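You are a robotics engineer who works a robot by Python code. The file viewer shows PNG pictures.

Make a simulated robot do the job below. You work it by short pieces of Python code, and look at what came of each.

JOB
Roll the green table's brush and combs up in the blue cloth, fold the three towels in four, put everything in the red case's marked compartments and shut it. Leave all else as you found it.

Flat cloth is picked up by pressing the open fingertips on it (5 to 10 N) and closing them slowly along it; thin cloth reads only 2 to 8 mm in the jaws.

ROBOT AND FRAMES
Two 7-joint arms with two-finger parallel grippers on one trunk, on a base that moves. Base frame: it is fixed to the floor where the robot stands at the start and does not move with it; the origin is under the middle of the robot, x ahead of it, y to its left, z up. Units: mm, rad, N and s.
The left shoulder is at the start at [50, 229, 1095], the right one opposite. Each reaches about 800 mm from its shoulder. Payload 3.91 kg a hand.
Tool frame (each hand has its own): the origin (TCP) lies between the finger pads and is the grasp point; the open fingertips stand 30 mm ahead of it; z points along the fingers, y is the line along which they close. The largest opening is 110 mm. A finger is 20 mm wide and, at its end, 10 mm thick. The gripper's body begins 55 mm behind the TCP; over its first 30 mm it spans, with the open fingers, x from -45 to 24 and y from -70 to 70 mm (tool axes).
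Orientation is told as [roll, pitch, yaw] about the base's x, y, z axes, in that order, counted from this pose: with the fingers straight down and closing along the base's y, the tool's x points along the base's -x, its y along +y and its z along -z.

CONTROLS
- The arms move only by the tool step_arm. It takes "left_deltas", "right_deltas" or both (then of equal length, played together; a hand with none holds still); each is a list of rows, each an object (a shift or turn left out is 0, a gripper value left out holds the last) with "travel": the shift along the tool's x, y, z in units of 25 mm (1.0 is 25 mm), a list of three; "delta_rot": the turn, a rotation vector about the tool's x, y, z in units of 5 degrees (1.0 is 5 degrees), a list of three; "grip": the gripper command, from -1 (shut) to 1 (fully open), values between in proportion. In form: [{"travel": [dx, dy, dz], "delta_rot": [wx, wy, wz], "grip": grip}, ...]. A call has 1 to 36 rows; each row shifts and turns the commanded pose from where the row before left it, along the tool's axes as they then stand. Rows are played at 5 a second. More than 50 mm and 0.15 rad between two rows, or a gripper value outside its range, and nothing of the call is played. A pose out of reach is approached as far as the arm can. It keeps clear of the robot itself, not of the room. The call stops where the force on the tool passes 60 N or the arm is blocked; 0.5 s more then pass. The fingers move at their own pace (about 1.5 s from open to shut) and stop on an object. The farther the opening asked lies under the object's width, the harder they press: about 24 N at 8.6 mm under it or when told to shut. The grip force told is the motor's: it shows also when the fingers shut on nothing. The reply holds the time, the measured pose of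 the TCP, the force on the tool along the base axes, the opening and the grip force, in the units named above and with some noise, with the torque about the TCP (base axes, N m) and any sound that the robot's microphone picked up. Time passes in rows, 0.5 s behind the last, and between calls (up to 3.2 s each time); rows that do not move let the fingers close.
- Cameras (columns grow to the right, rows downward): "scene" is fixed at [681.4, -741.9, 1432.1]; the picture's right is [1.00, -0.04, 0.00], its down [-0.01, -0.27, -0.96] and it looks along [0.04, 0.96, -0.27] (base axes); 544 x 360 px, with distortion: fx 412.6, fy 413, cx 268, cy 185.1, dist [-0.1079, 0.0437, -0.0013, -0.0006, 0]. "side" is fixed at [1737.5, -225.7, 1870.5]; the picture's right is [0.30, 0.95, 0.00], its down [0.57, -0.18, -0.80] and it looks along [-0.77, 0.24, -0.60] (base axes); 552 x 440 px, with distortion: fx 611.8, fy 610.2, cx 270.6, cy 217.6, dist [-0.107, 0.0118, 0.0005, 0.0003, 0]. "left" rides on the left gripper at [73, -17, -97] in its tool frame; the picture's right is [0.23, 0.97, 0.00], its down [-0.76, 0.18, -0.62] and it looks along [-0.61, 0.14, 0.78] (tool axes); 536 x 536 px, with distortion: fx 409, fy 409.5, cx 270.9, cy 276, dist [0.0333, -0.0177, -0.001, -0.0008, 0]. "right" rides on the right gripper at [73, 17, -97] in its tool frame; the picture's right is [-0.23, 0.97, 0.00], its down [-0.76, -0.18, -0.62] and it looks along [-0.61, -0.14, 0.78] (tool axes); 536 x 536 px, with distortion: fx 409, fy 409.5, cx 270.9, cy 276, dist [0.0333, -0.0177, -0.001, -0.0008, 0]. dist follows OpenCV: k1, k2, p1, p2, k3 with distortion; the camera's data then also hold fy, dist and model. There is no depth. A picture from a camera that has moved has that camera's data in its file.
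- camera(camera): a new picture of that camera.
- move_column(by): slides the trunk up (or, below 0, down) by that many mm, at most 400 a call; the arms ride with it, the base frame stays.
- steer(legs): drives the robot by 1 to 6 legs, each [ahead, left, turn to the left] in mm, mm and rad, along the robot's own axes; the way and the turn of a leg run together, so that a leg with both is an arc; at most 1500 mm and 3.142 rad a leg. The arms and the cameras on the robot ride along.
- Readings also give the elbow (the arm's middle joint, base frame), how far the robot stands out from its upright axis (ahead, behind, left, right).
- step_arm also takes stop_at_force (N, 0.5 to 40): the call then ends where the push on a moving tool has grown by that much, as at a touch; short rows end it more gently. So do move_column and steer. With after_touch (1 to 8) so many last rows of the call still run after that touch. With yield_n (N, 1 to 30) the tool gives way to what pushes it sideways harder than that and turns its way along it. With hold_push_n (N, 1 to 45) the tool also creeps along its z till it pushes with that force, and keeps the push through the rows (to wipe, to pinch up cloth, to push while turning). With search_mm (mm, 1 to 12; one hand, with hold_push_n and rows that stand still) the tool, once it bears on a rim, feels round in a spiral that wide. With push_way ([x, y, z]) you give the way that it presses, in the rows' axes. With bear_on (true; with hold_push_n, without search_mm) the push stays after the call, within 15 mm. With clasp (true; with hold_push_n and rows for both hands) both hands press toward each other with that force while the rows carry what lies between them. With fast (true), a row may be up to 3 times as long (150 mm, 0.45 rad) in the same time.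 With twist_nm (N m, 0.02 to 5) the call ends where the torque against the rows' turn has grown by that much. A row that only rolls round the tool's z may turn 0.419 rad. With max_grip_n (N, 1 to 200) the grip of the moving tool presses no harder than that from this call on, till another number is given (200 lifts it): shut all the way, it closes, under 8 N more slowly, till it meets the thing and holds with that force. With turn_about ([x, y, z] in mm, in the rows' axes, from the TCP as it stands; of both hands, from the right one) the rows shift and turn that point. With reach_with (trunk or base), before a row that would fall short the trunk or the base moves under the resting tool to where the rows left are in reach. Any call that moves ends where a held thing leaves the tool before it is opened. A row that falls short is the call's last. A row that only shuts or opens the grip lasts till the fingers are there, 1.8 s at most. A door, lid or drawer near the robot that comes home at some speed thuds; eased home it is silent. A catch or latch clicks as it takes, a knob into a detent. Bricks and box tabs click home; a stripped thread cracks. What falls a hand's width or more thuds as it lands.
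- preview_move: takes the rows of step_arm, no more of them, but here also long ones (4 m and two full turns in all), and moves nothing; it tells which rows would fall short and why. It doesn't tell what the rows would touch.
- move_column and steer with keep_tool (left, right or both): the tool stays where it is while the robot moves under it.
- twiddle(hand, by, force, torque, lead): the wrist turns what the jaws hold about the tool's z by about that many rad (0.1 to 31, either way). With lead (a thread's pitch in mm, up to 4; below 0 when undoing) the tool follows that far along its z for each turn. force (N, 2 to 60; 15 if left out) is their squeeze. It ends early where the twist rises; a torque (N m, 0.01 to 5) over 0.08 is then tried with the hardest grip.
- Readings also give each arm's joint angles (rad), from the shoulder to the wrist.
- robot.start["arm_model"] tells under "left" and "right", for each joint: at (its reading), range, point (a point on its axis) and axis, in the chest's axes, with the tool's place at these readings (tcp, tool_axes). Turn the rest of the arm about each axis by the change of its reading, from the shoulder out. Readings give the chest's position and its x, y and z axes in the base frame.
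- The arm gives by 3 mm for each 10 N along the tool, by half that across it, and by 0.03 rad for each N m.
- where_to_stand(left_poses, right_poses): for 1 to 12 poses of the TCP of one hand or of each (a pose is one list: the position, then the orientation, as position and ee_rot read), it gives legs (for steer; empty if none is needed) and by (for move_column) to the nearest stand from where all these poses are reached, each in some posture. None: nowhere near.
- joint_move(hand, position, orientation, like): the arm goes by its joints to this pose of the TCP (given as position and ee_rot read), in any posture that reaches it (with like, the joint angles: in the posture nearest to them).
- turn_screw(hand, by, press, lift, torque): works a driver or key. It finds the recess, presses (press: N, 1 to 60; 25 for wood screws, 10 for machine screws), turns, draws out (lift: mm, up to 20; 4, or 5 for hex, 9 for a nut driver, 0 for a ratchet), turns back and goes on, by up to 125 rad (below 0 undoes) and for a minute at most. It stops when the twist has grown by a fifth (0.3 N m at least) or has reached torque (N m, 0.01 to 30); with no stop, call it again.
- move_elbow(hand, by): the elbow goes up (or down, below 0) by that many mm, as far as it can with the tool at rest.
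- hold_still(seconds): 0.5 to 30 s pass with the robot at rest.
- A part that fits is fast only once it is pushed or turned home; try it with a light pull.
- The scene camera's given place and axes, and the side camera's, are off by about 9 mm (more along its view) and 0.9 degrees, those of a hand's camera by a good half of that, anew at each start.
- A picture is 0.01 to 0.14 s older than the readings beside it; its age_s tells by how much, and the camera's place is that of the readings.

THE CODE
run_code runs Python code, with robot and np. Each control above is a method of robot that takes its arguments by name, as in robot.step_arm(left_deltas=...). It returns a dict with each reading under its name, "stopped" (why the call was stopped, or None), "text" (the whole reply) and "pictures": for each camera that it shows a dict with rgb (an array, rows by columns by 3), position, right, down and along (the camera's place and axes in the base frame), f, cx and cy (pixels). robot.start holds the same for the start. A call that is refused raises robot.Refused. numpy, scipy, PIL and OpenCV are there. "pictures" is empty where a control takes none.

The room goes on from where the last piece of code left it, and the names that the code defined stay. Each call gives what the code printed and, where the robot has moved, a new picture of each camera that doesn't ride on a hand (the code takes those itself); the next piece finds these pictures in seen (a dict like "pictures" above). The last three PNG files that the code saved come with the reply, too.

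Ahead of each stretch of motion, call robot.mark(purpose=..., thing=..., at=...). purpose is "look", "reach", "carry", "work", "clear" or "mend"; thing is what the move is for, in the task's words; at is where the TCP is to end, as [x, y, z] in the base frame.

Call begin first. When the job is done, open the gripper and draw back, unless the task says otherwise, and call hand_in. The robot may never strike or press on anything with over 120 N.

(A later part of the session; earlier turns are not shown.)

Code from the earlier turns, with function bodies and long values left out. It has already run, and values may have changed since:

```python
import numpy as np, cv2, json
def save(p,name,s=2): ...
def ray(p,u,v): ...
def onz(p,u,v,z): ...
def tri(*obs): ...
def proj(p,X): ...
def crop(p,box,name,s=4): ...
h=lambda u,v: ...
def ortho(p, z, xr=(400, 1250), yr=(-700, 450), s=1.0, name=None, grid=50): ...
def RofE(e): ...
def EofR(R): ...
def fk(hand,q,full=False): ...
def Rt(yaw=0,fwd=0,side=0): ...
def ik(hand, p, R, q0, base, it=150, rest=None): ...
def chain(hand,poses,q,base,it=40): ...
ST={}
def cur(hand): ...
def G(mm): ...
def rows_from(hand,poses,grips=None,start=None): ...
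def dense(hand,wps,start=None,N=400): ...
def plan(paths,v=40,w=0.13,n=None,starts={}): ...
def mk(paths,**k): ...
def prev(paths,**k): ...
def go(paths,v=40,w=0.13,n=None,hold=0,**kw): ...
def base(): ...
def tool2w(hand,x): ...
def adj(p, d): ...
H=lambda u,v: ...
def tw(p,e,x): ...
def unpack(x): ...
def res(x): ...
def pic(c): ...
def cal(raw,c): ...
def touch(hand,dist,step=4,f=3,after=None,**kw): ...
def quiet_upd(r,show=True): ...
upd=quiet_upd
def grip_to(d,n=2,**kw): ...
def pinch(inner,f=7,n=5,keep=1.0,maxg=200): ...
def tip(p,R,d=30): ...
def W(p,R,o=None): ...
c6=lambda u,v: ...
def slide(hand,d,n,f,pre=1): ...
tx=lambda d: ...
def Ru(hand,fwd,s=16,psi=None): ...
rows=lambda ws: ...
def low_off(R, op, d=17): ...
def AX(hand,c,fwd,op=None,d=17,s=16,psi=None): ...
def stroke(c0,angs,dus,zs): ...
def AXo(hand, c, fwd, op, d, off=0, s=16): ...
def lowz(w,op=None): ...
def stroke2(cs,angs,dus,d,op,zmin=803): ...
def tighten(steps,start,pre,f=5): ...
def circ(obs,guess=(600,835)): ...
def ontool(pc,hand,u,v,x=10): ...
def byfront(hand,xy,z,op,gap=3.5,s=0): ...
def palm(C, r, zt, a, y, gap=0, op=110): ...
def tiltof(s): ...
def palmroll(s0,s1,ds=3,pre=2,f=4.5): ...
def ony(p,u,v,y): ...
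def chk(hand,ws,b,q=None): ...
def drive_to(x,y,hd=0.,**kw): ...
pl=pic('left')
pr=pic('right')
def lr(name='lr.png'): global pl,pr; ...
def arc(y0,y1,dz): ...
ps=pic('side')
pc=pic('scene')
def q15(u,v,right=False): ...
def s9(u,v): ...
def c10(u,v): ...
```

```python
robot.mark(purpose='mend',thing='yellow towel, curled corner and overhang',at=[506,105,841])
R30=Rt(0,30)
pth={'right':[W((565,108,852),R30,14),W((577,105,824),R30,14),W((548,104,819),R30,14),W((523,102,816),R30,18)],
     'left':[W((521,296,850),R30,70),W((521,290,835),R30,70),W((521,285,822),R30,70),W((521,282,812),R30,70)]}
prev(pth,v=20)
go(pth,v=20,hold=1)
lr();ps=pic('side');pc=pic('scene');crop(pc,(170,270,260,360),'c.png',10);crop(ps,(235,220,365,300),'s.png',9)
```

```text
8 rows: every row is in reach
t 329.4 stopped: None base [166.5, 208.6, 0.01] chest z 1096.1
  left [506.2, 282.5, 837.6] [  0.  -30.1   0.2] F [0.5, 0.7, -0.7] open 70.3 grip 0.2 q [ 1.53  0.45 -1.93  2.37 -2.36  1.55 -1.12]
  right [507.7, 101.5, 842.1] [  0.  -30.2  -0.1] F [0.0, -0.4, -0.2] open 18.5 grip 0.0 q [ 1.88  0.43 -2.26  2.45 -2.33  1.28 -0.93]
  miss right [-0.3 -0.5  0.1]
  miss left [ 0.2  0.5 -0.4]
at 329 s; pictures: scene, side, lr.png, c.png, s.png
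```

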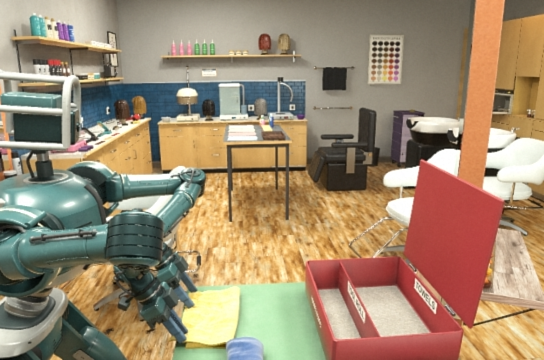

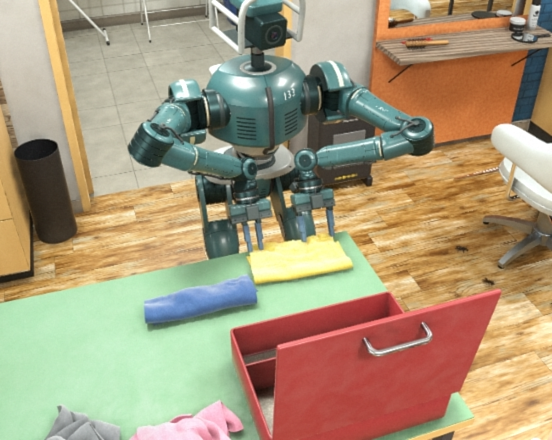

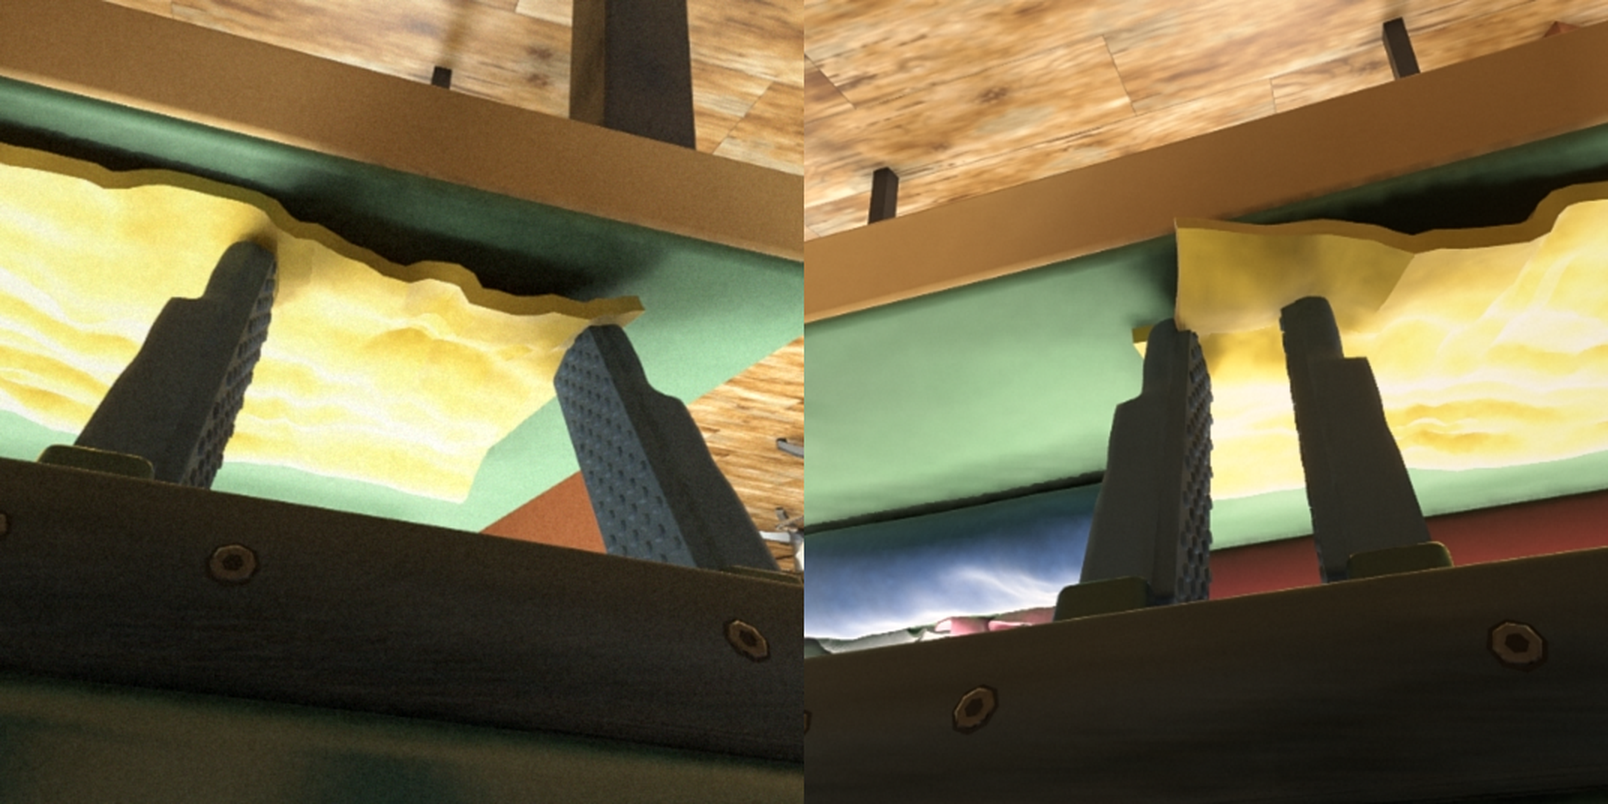

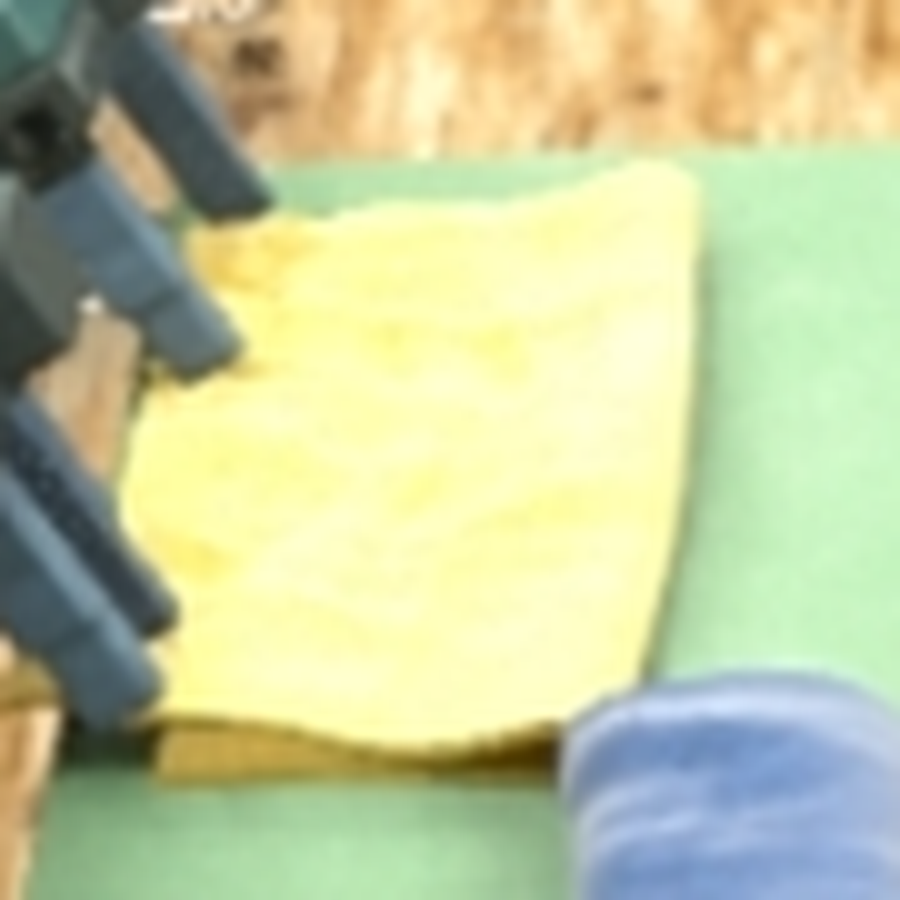

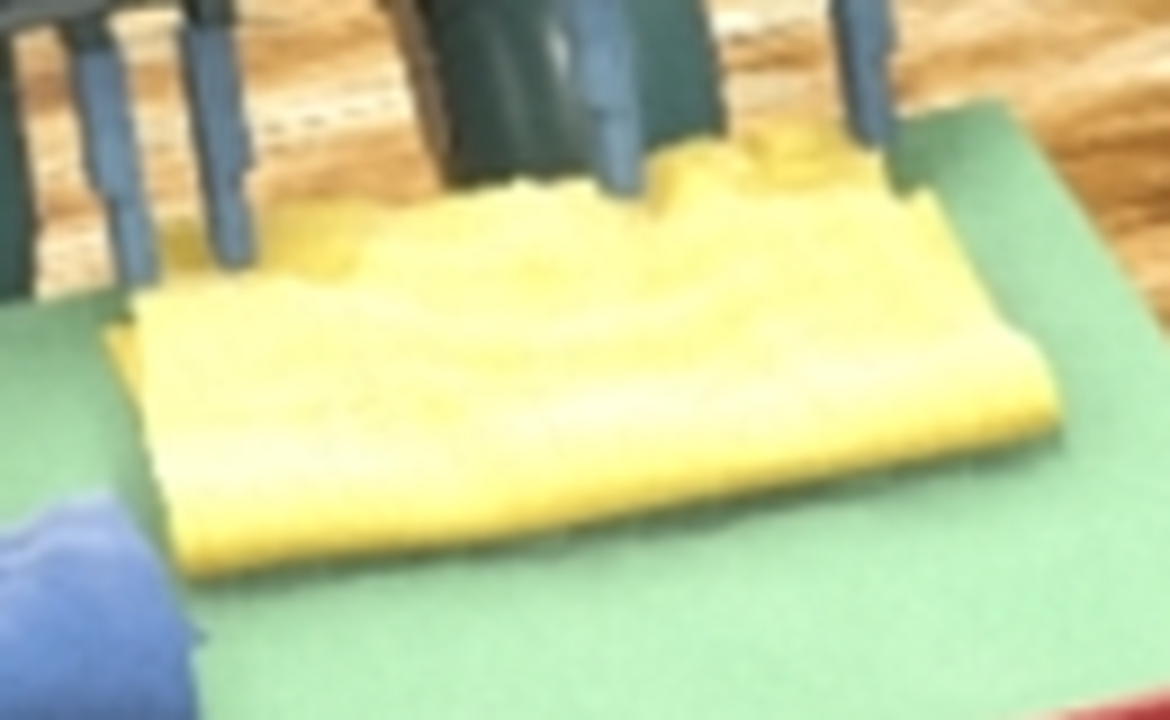

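```python
def wrows(hand,ds,grips=None):
    p,R=cur(hand);rows=[]
    for i,d in enumerate(ds):
        r={'travel':(R.T@np.array(d,float)/25).tolist()}
        if grips and grips[i] is not None: r['grip']=G(grips[i])
        rows.append(r)
    return rows
pw=(R30.T@np.array([0,0,-1.])).tolist()
z3=(0,0,0)
r=upd(robot.step_arm(left_deltas=wrows('left',[(-1,-3,-2),z3,z3]+[(5.2,0,0)]*5+[z3]),right_deltas=wrows('right',[(-6,3,-2),z3,z3]+[(6.2,0,0)]*5+[z3]),hold_push_n=2.5,push_way=pw))
lr();ps=pic('side');pc=pic('scene');crop(pc,(170,270,260,360),'c.png',10);crop(ps,(235,220,365,300),'s.png',9)
```

```text
t 331.4 stopped: None base [166.5, 208.6, 0.01] chest z 1096.1
  left [530.2, 279.2, 832.7] [ -0.1 -30.1   0.2] F [-0.7, 1.0, 2.2] open 70.3 grip 0.2 q [ 1.54  0.46 -1.93  2.29 -2.35  1.49 -1.19]
  right [533.1, 104.2, 836.2] [  0.  -30.1  -0.1] F [-1.2, -0.5, 3.0] open 18.5 grip 0.0 q [ 1.87  0.44 -2.26  2.36 -2.31  1.22 -1.  ]
at 331 s; pictures: scene, side, lr.png, c.png, s.png
```

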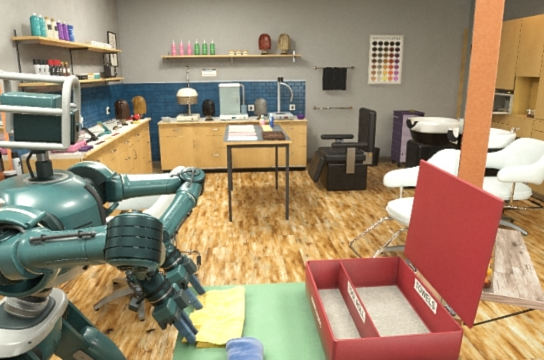

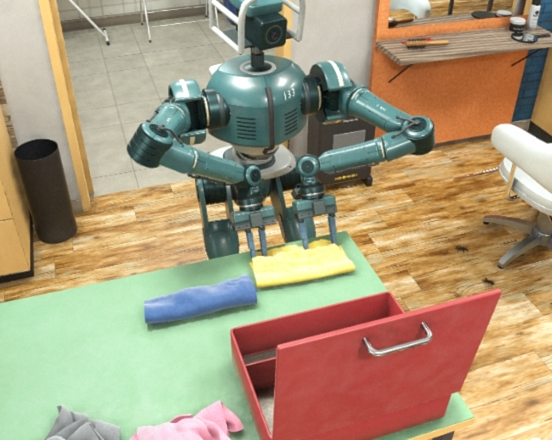

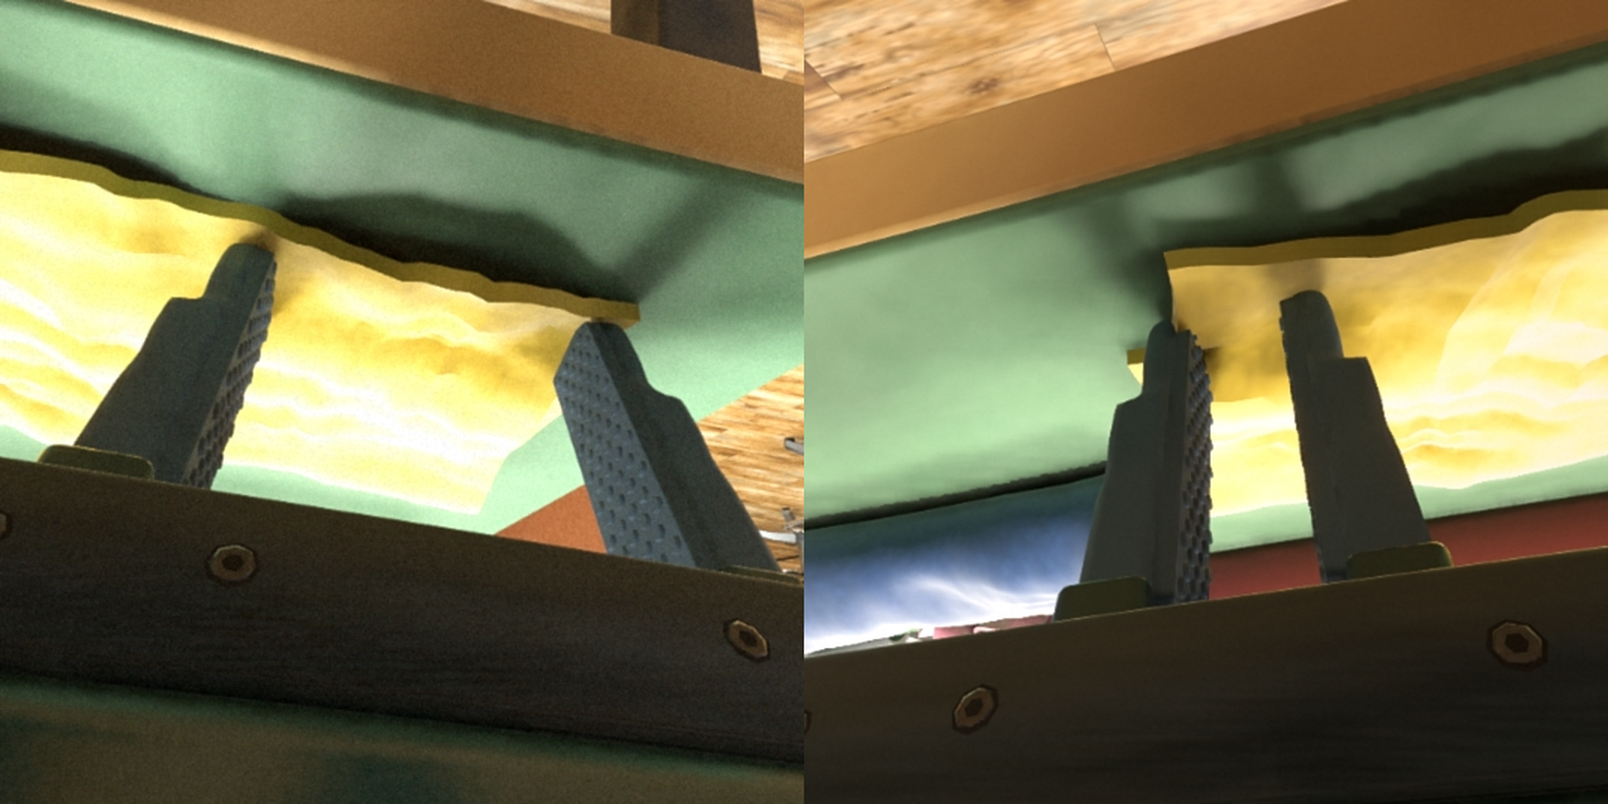

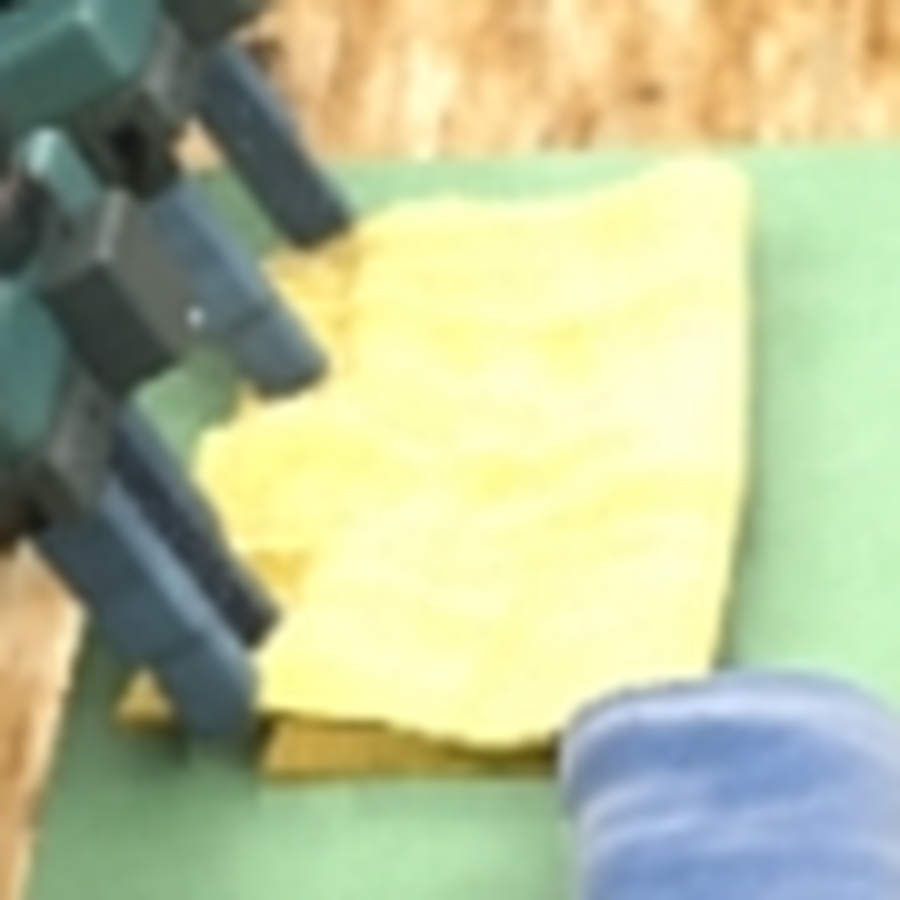

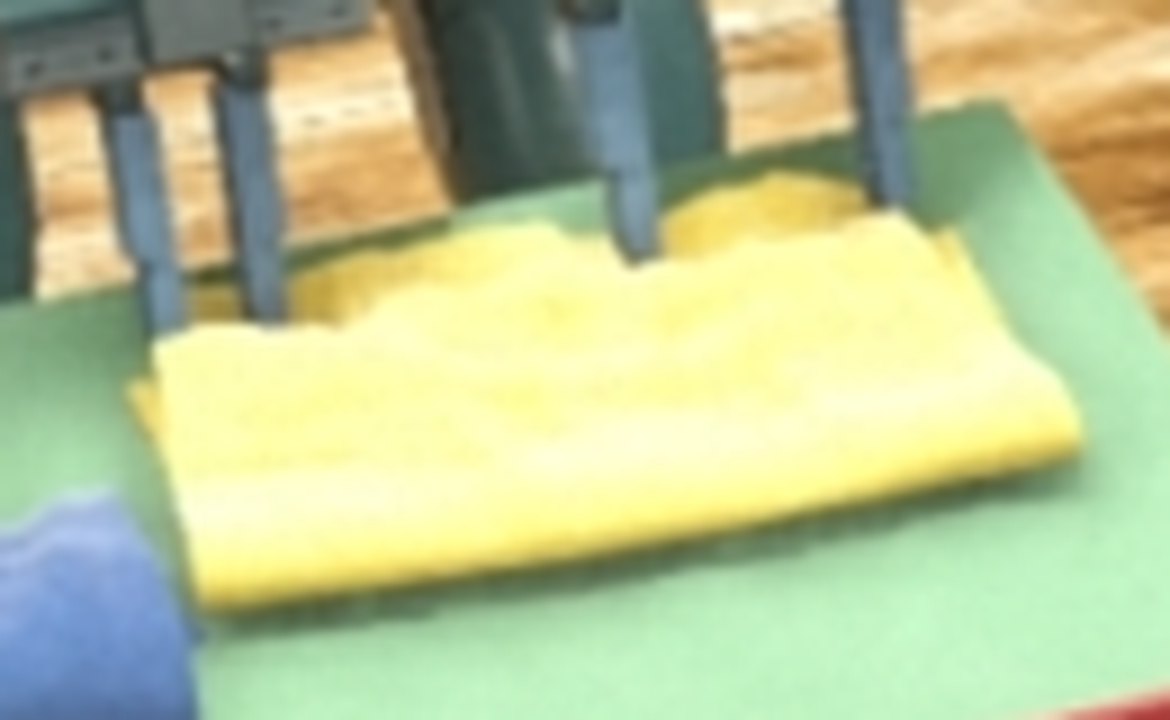

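```python
print('low corner R',tri((pr,*q15(1127,365,1)),(ps,*s9(130,383)),(pc,*c10(262,768))))
print('low corner L',onz(ps,*s9(955,230),804).round())
print('top corner R',tri((pr,*q15(1166,267,1)),(pc,*c10(115,715))))
print('top corner L',onz(pl,*q15(640,318),803).round())
for u,v in [(260,222),(100,185),(450,285)]: print(onz(pl,*q15(u,v),804).round())
for u,v in [(1310,256),(1450,240),(1590,210)]: print(onz(pr,*q15(u,v,1),810).round())
ortho(pc,812,(480,720),(30,400),3,'o1.png')
```

```text
low corner R (array([554.8,  72.6, 804.5]), [2.4, 0.6, 2.2])
low corner L [562. 330. 804.]
top corner R (array([517.1,  93.3, 805.7]), [2.5, 2.5])
top corner L [533. 326. 803.]
[528. 241. 804.]
[528. 210. 804.]
[535. 282. 804.]
[521. 122. 810.]
[526. 148. 810.]
[526. 172. 810.]
at 331 s; pictures: o1.png
```

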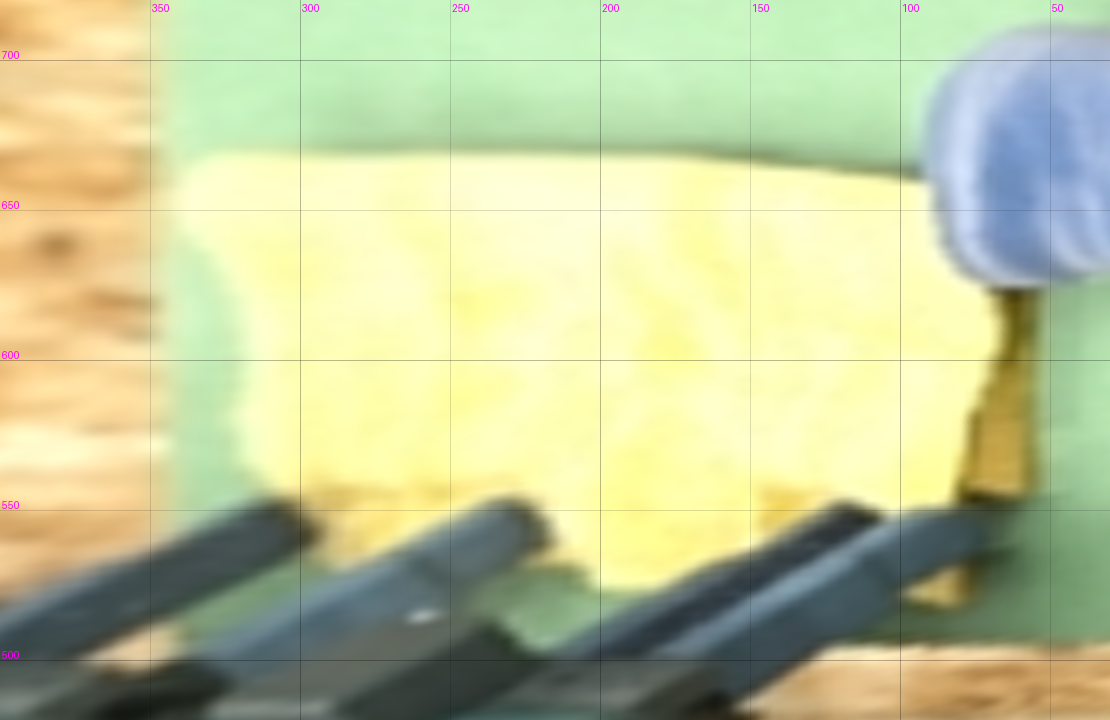

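```python
robot.mark(purpose='mend',thing='yellow towel, top layer hem',at=[535,293,833])
go({'left':[W((546,284,818),R30,42),W((549,292,817),R30,42),W((550,293,809),R30,42)],'right':[W((546,110,822),R30,42),W((541,124,821),R30,42),W((540,126,812.5),R30,42)]},n=6)
def pinch(inner,f=7,n=5,keep=1.0,maxg=200,vertical=False,tail=2):
    a={};kw={}
    for hh,dv in inner.items():
        p,R=cur(hh);w0=ST[hh+'_opening'];rows=[{},{}];ws=list(np.linspace(w0,13,n)[1:])+[0];wp=w0
        for w in ws:
            sh=np.zeros(3) if dv is None else np.array(dv,float)*keep*(wp-max(w,4))/2
            rows.append({'travel':(R.T@sh/25).tolist(),'grip':G(w)});wp=w
        a[hh+'_deltas']=rows+[{} for _ in range(tail)]
        if vertical: kw['push_way']=(R.T@np.array([0,0,-1.])).tolist()
    return upd(robot.step_arm(**a,hold_push_n=f,max_grip_n=maxg,**kw))
pinch({'left':(0,-1,0),'right':(0,1,0)},f=6,n=6,vertical=True)
lr()
```

```text
t 333.0 stopped: None base [166.5, 208.6, 0.01] chest z 1096.1
  left [536.1, 293.4, 833.8] [ -0.2 -30.2   0.2] F [0.5, 0.7, -0.3] open 41.7 grip 0.1 q [ 1.55  0.52 -1.94  2.31 -2.36  1.46 -1.22]
  right [525.0, 126.8, 838.3] [  0.  -30.1  -0.1] F [0.0, -0.4, 0.3] open 42.6 grip 0.0 q [ 1.85  0.36 -2.21  2.35 -2.27  1.26 -0.96]
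  miss left [ 1.1  0.4 -1.2]
  miss right [ 0.   0.8 -0.2]
t 335.3 stopped: None base [166.5, 208.6, 0.01] chest z 1096.0
  left [535.5, 274.7, 832.5] [  0.3 -30.2   0. ] F [0.1, 2.4, 4.5] open 4.8 grip 23.8 q [ 1.53  0.44 -1.92  2.26 -2.34  1.49 -1.2 ]
  right [525.5, 145.6, 836.4] [ -0.4 -30.1   0.4] F [-0.3, -1.4, 5.6] open 0.0 grip 18.8 q [ 1.83  0.3  -2.18  2.3  -2.24  1.28 -0.95]
  extra {'left_mean force': [0.41, 2.82, 6.21], 'right_mean force': [-0.36, -2.01, 6.39]}
at 335 s; pictures: scene, side, lr.png
```

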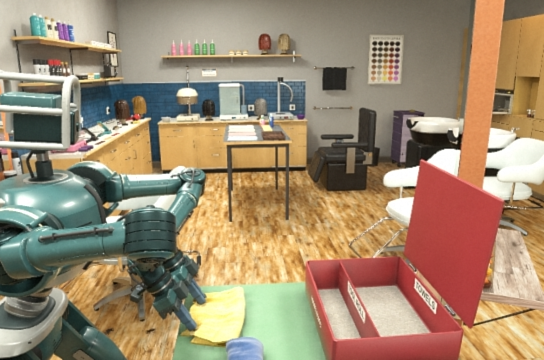

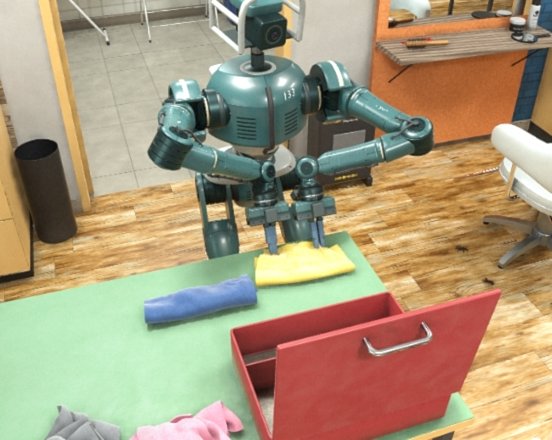

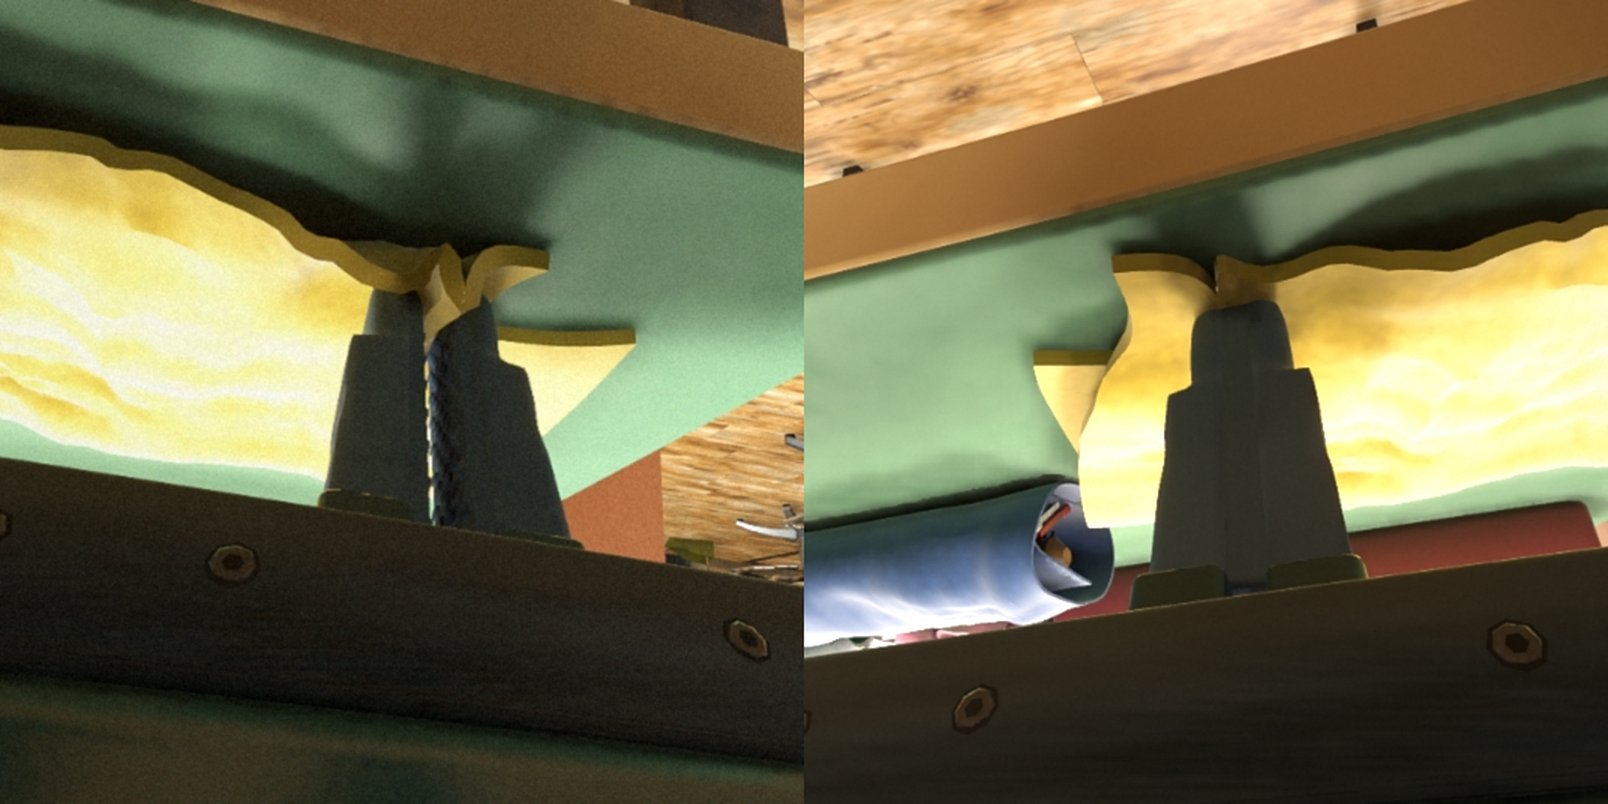

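```python
robot.mark(purpose='mend',thing='yellow towel, right corner of the hem',at=[533,126,840])
R8=Rt(0,8)
go({'right':[W((540,134,812),Rt(0,27),26),W((538,127,815),Rt(0,18),48),W((537,126,814),R8,48)]},n=6,hold=1)
lr()
```

```text
t 337.0 stopped: None base [166.5, 208.6, 0.01] chest z 1096.1
  left [535.6, 274.5, 832.5] [  0.2 -30.1   0. ] F [0.0, 2.0, 4.6] open 4.8 grip 24.0 q [ 1.53  0.44 -1.92  2.26 -2.34  1.49 -1.2 ]
  right [532.2, 127.0, 841.6] [ 0.4 -7.9 -0.4] F [-0.3, -0.5, 0.0] open 48.2 grip 0.1 q [ 1.87  0.46 -2.12  2.14 -1.71  1.09 -1.45]
  miss right [-0.6  1.  -2.1]
at 337 s; pictures: scene, side, lr.png
```

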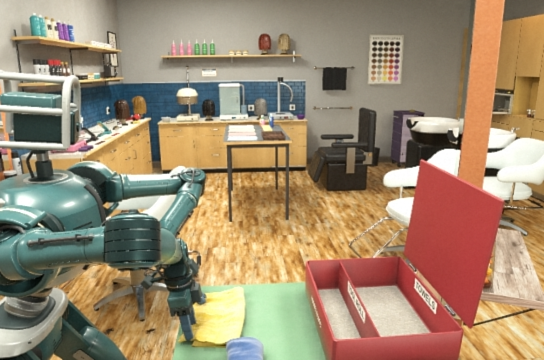

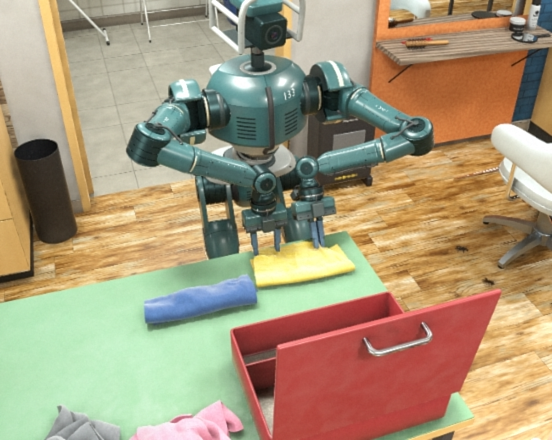

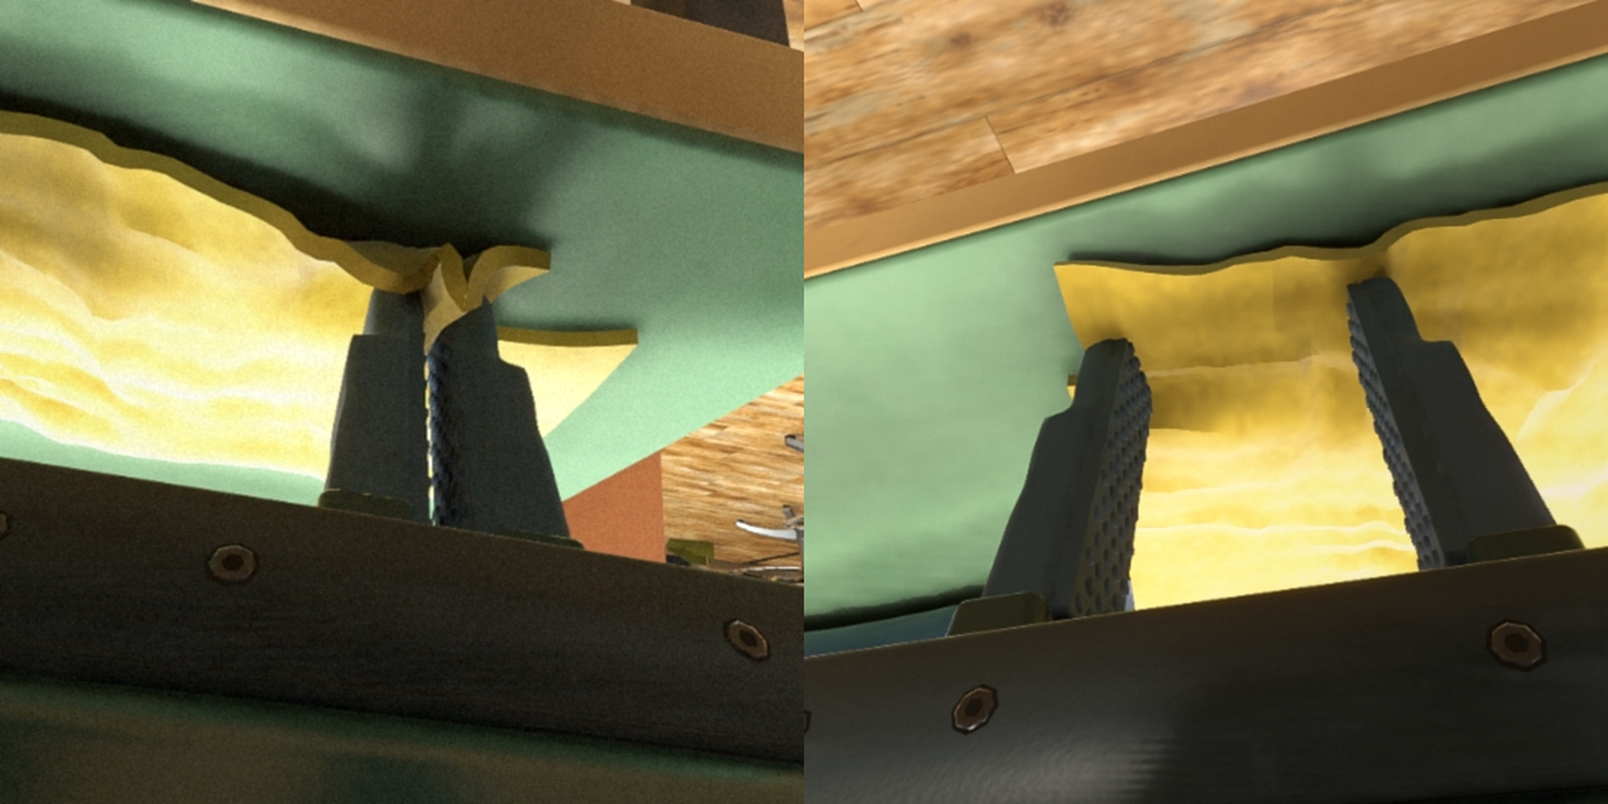

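```python
pinch({'right':(0,1,0)},f=7,n=8)
lr()
```

```text
t 339.6 stopped: None base [166.5, 208.6, 0.01] chest z 1096.1
  left [535.5, 274.5, 832.5] [  0.3 -30.2   0. ] F [0.4, 2.4, 4.4] open 4.8 grip 23.9 q [ 1.53  0.44 -1.92  2.26 -2.34  1.49 -1.2 ]
  right [533.3, 147.8, 835.3] [ 0.3 -8.3 -0.5] F [-0.2, -2.9, 7.2] open 8.1 grip 11.1 q [ 1.84  0.38 -2.1   2.09 -1.72  1.09 -1.41]
  extra {'left_mean force': [0.38, 2.28, 4.42], 'right_mean force': [-0.21, -3.06, 7.31]}
at 340 s; pictures: scene, side, lr.png
```

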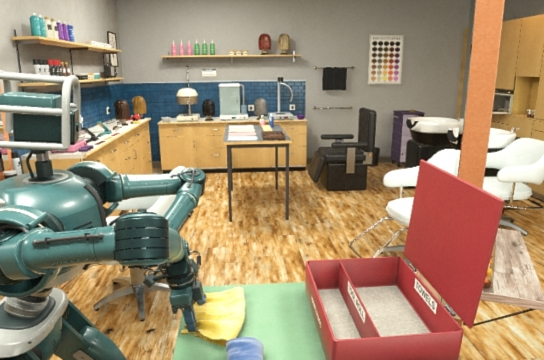

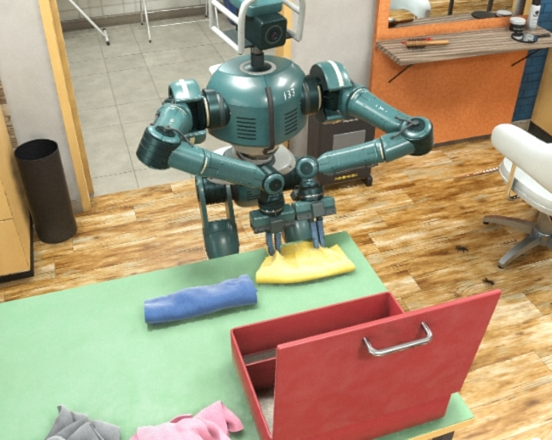

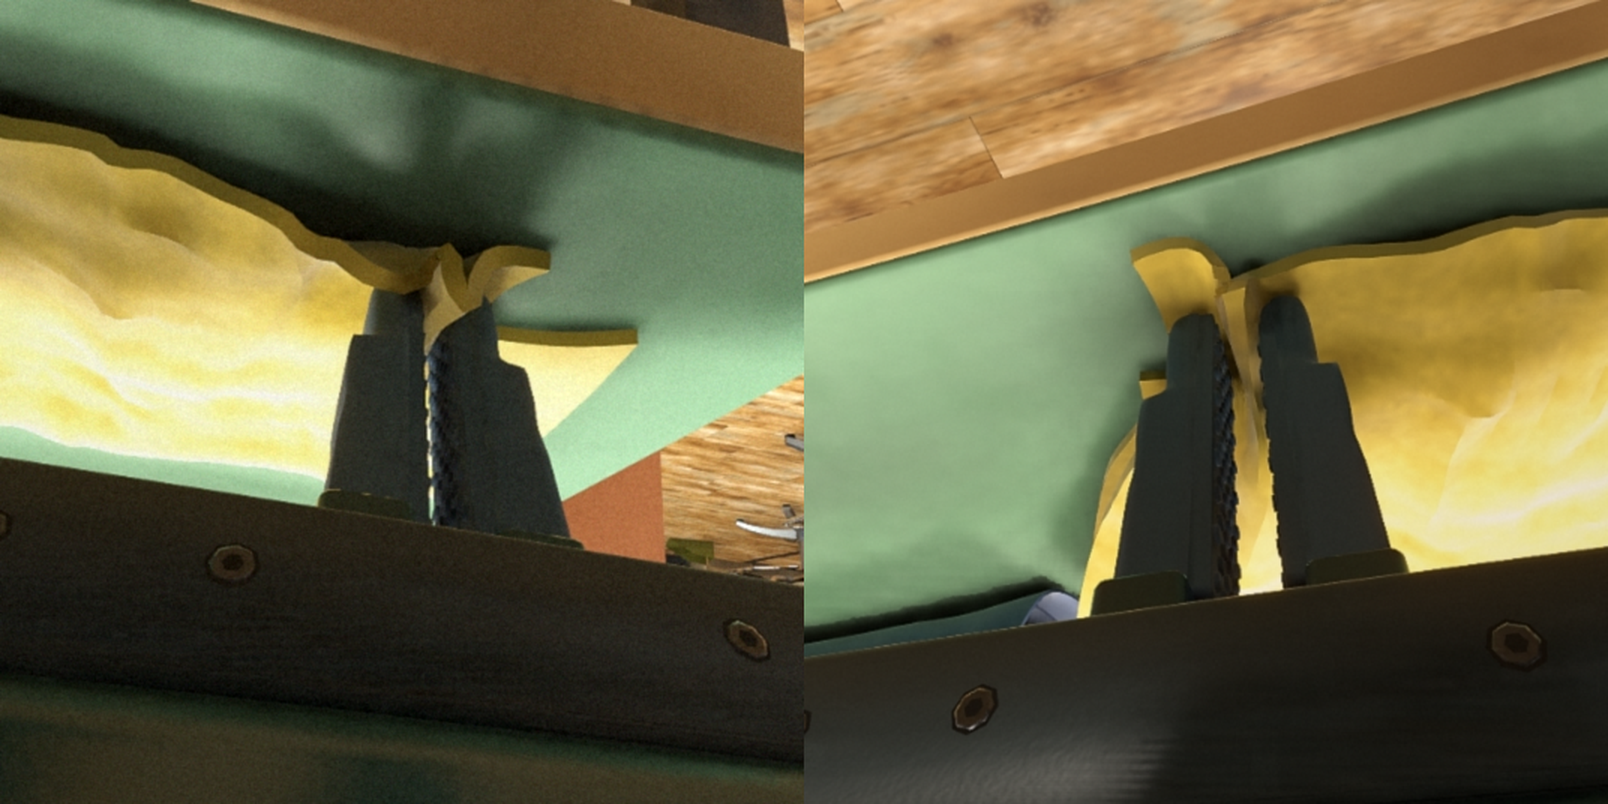

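```python
robot.mark(purpose='mend',thing='yellow towel, re-lay the top layer',at=[585,275,905])
go({'left':[W((562,276,848),Rt(0,25)),W((596,277,882),Rt(0,15))],'right':[W((551,143,852),Rt(0,3)),W((588,137,886),Rt(0,-5))]},v=22,hold=1)
lr();ps=pic('side');pc=pic('scene');crop(pc,(170,270,260,360),'c.png',10);crop(ps,(235,220,365,300),'s.png',9)
```

```text
t 341.5 stopped: None base [166.5, 208.6, 0.01] chest z 1096.1
  left [588.9, 277.3, 908.6] [ -0.3 -14.8   0. ] F [0.2, 0.3, -0.9] open 4.5 grip 23.2 q [ 1.68  0.51 -1.7   2.01 -1.78  1.44 -1.63]
  right [591.0, 138.6, 913.4] [0.  5.5 0.2] F [-0.3, -0.4, -0.1] open 7.6 grip 9.9 q [ 1.88  0.43 -1.93  1.75 -1.24  1.34 -1.92]
  miss left [ 0.7  0.3 -2.4]
  miss right [ 0.4  1.6 -2.5]
at 341 s; pictures: scene, side, lr.png, c.png, s.png
```

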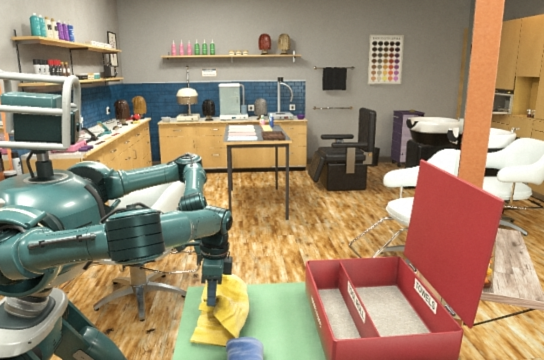

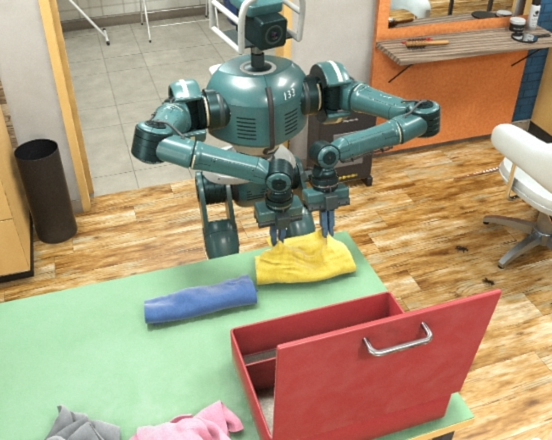

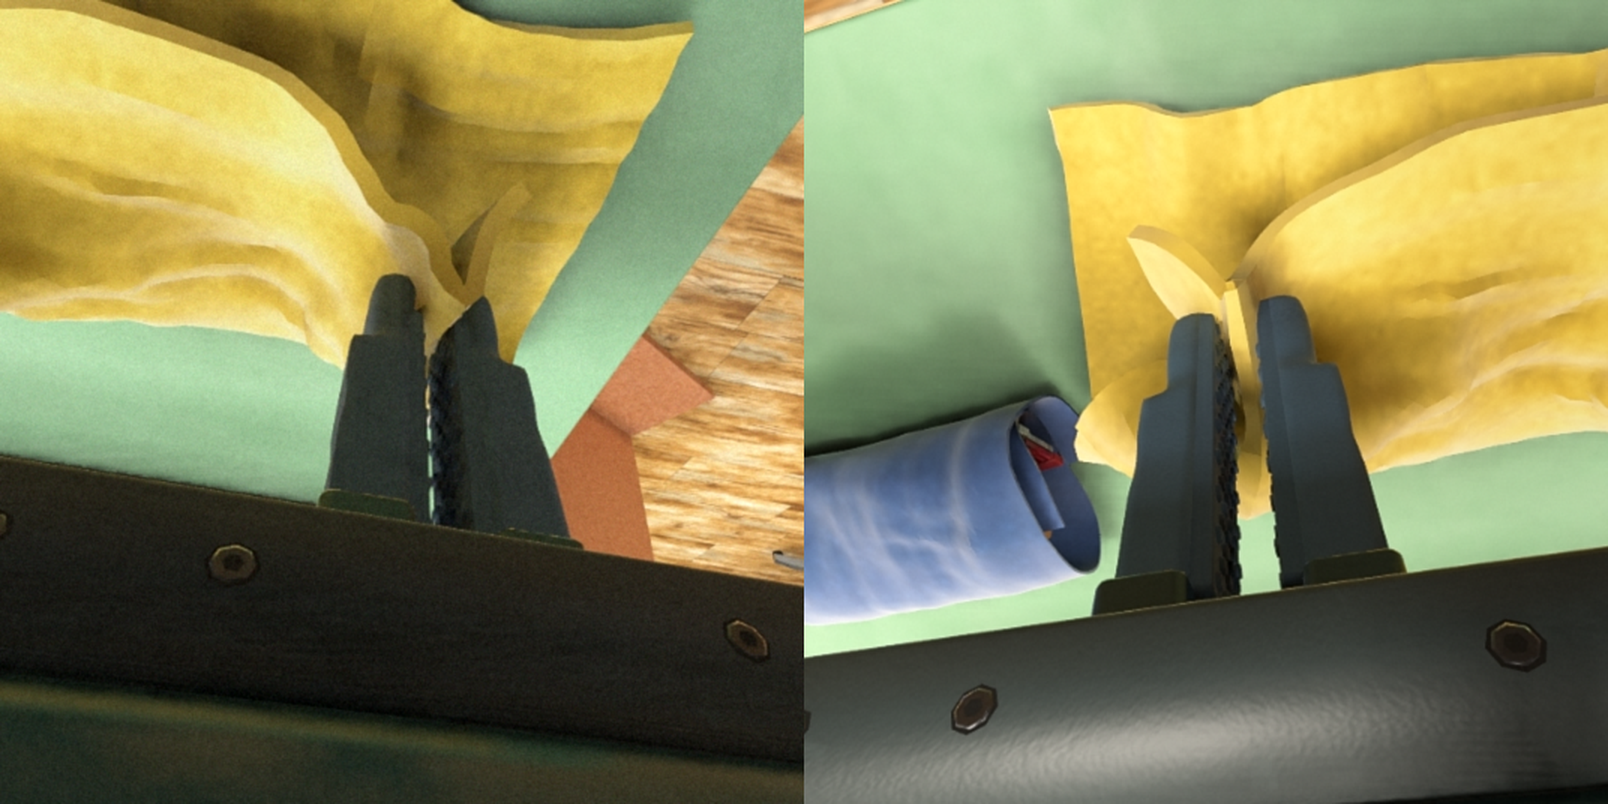

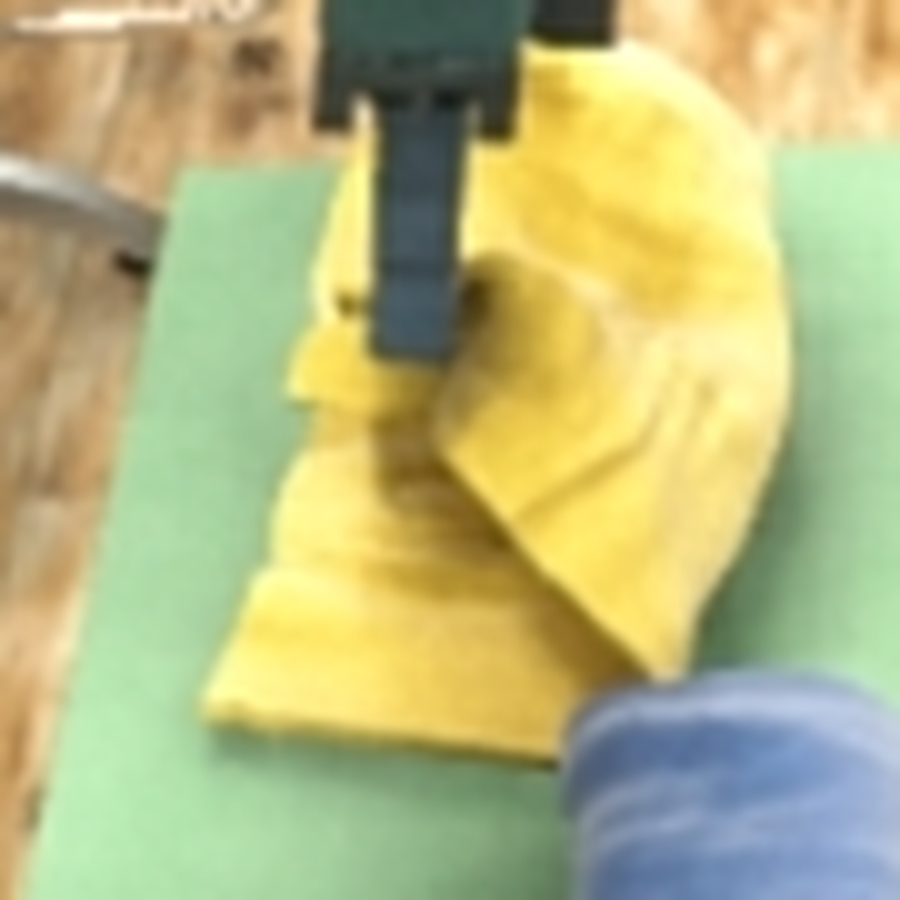

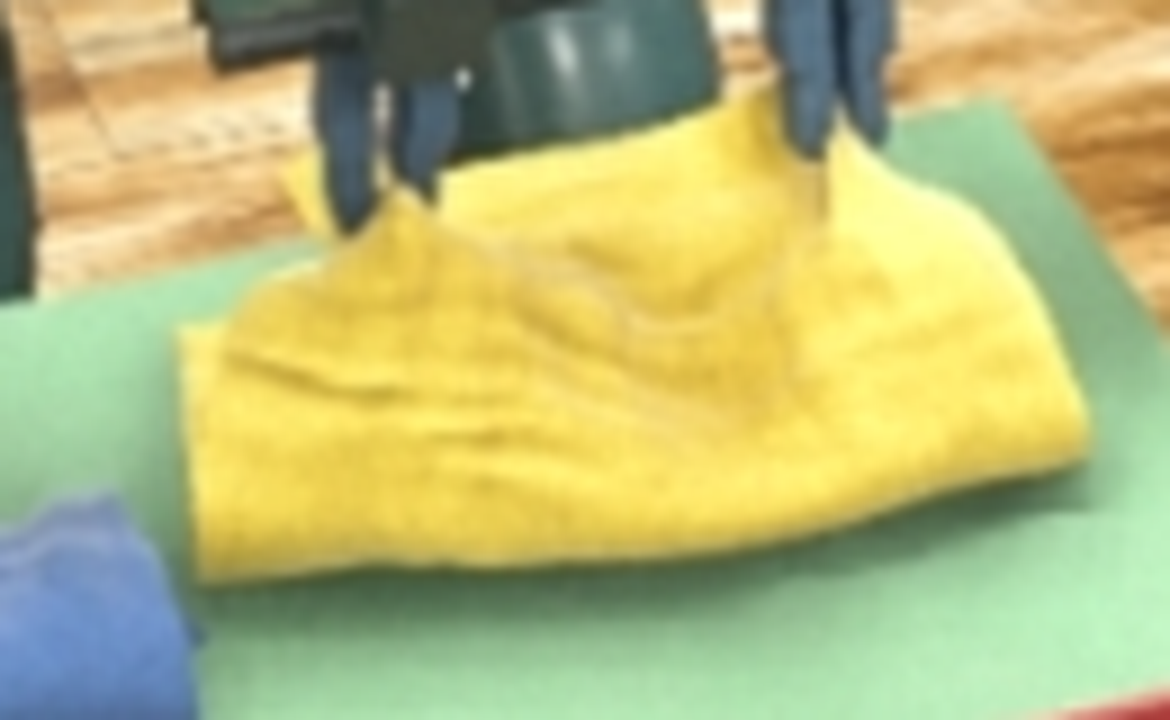

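```python
print('low L',[onz(pl,*q15(u,v),803).round()[:2] for u,v in [(693,33),(600,38),(500,27),(460,3)]])
print('low R',[onz(pr,*q15(u,v,1),807).round()[:2] for u,v in [(1050,108),(1200,114),(1300,88),(1400,68),(1600,52)]])
print(tri((pr,*q15(1050,108,1)),(ps,*s9(178,328)),(pc,*c10(205,712))))
print('top R corner',tri((pr,*q15(1128,238,1)),(ps,*s9(285,172)),(pc,*c10(288,392))))
```

```text
low L [array([552., 333.]), array([558., 311.]), array([562., 284.]), array([560., 272.])]
low R [array([537.,  92.]), array([549., 135.]), array([549., 166.]), array([550., 194.]), array([559., 249.])]
(array([537.3,  91.6, 805.3]), [0.2, 0.6, 0.5])
top R corner (array([560.1, 118.7, 876.7]), [0.9, 0.3, 1.1])
at 341 s; pictures: none, as the robot has not moved
```

```python
go({'left':[W((584,279,850),Rt(0,22)),W((579,281,816),Rt(0,28))],'right':[W((575,139,853),Rt(0,2)),W((569,140,817),Rt(0,8))]},v=20)
R28=Rt(0,28)
go({'left':[W((579,285,814),R28,14),W((579,293,813.5),R28,28),W((579,301,813.5),R28,44)],'right':[W((569,137,814),R8,16),W((569,129,813.5),R8,32),W((569,120,813.5),R8,50)]},n=5,hold=1)
lr()
```

```text
t 343.0 stopped: None base [166.5, 208.6, 0.01] chest z 1095.4
  left [564.4, 280.6, 842.3] [ -0.1 -28.2  -0.2] F [0.2, 0.6, -0.9] open 4.5 grip 24.2 q [ 1.56  0.5  -1.88  2.19 -2.26  1.42 -1.33]
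  right [565.5, 140.1, 846.3] [ 0.1 -8.3  0. ] F [-0.3, -0.2, 0.1] open 7.6 grip 9.1 q [ 1.86  0.42 -2.09  2.01 -1.65  1.1  -1.56]
  miss left [-0.5 -0.4 -0.2]
  miss right [ 0.7  0.1 -0.4]
t 344.3 stopped: None base [166.5, 208.6, 0.01] chest z 1095.3
  left [564.6, 301.7, 839.7] [ -0.1 -27.9   0.1] F [0.3, 0.4, -1.0] open 44.5 grip 0.2 q [ 1.57  0.57 -1.9   2.22 -2.27  1.39 -1.36]
  right [564.5, 118.9, 843.7] [ 0.1 -7.8  0. ] F [-0.2, -0.2, 0.1] open 49.8 grip 0.1 q [ 1.86  0.48 -2.11  2.04 -1.66  1.09 -1.59]
  miss left [-0.3  0.7 -0.3]
  miss right [-0.3 -1.1  0.5]
at 344 s; pictures: scene, side, lr.png
```

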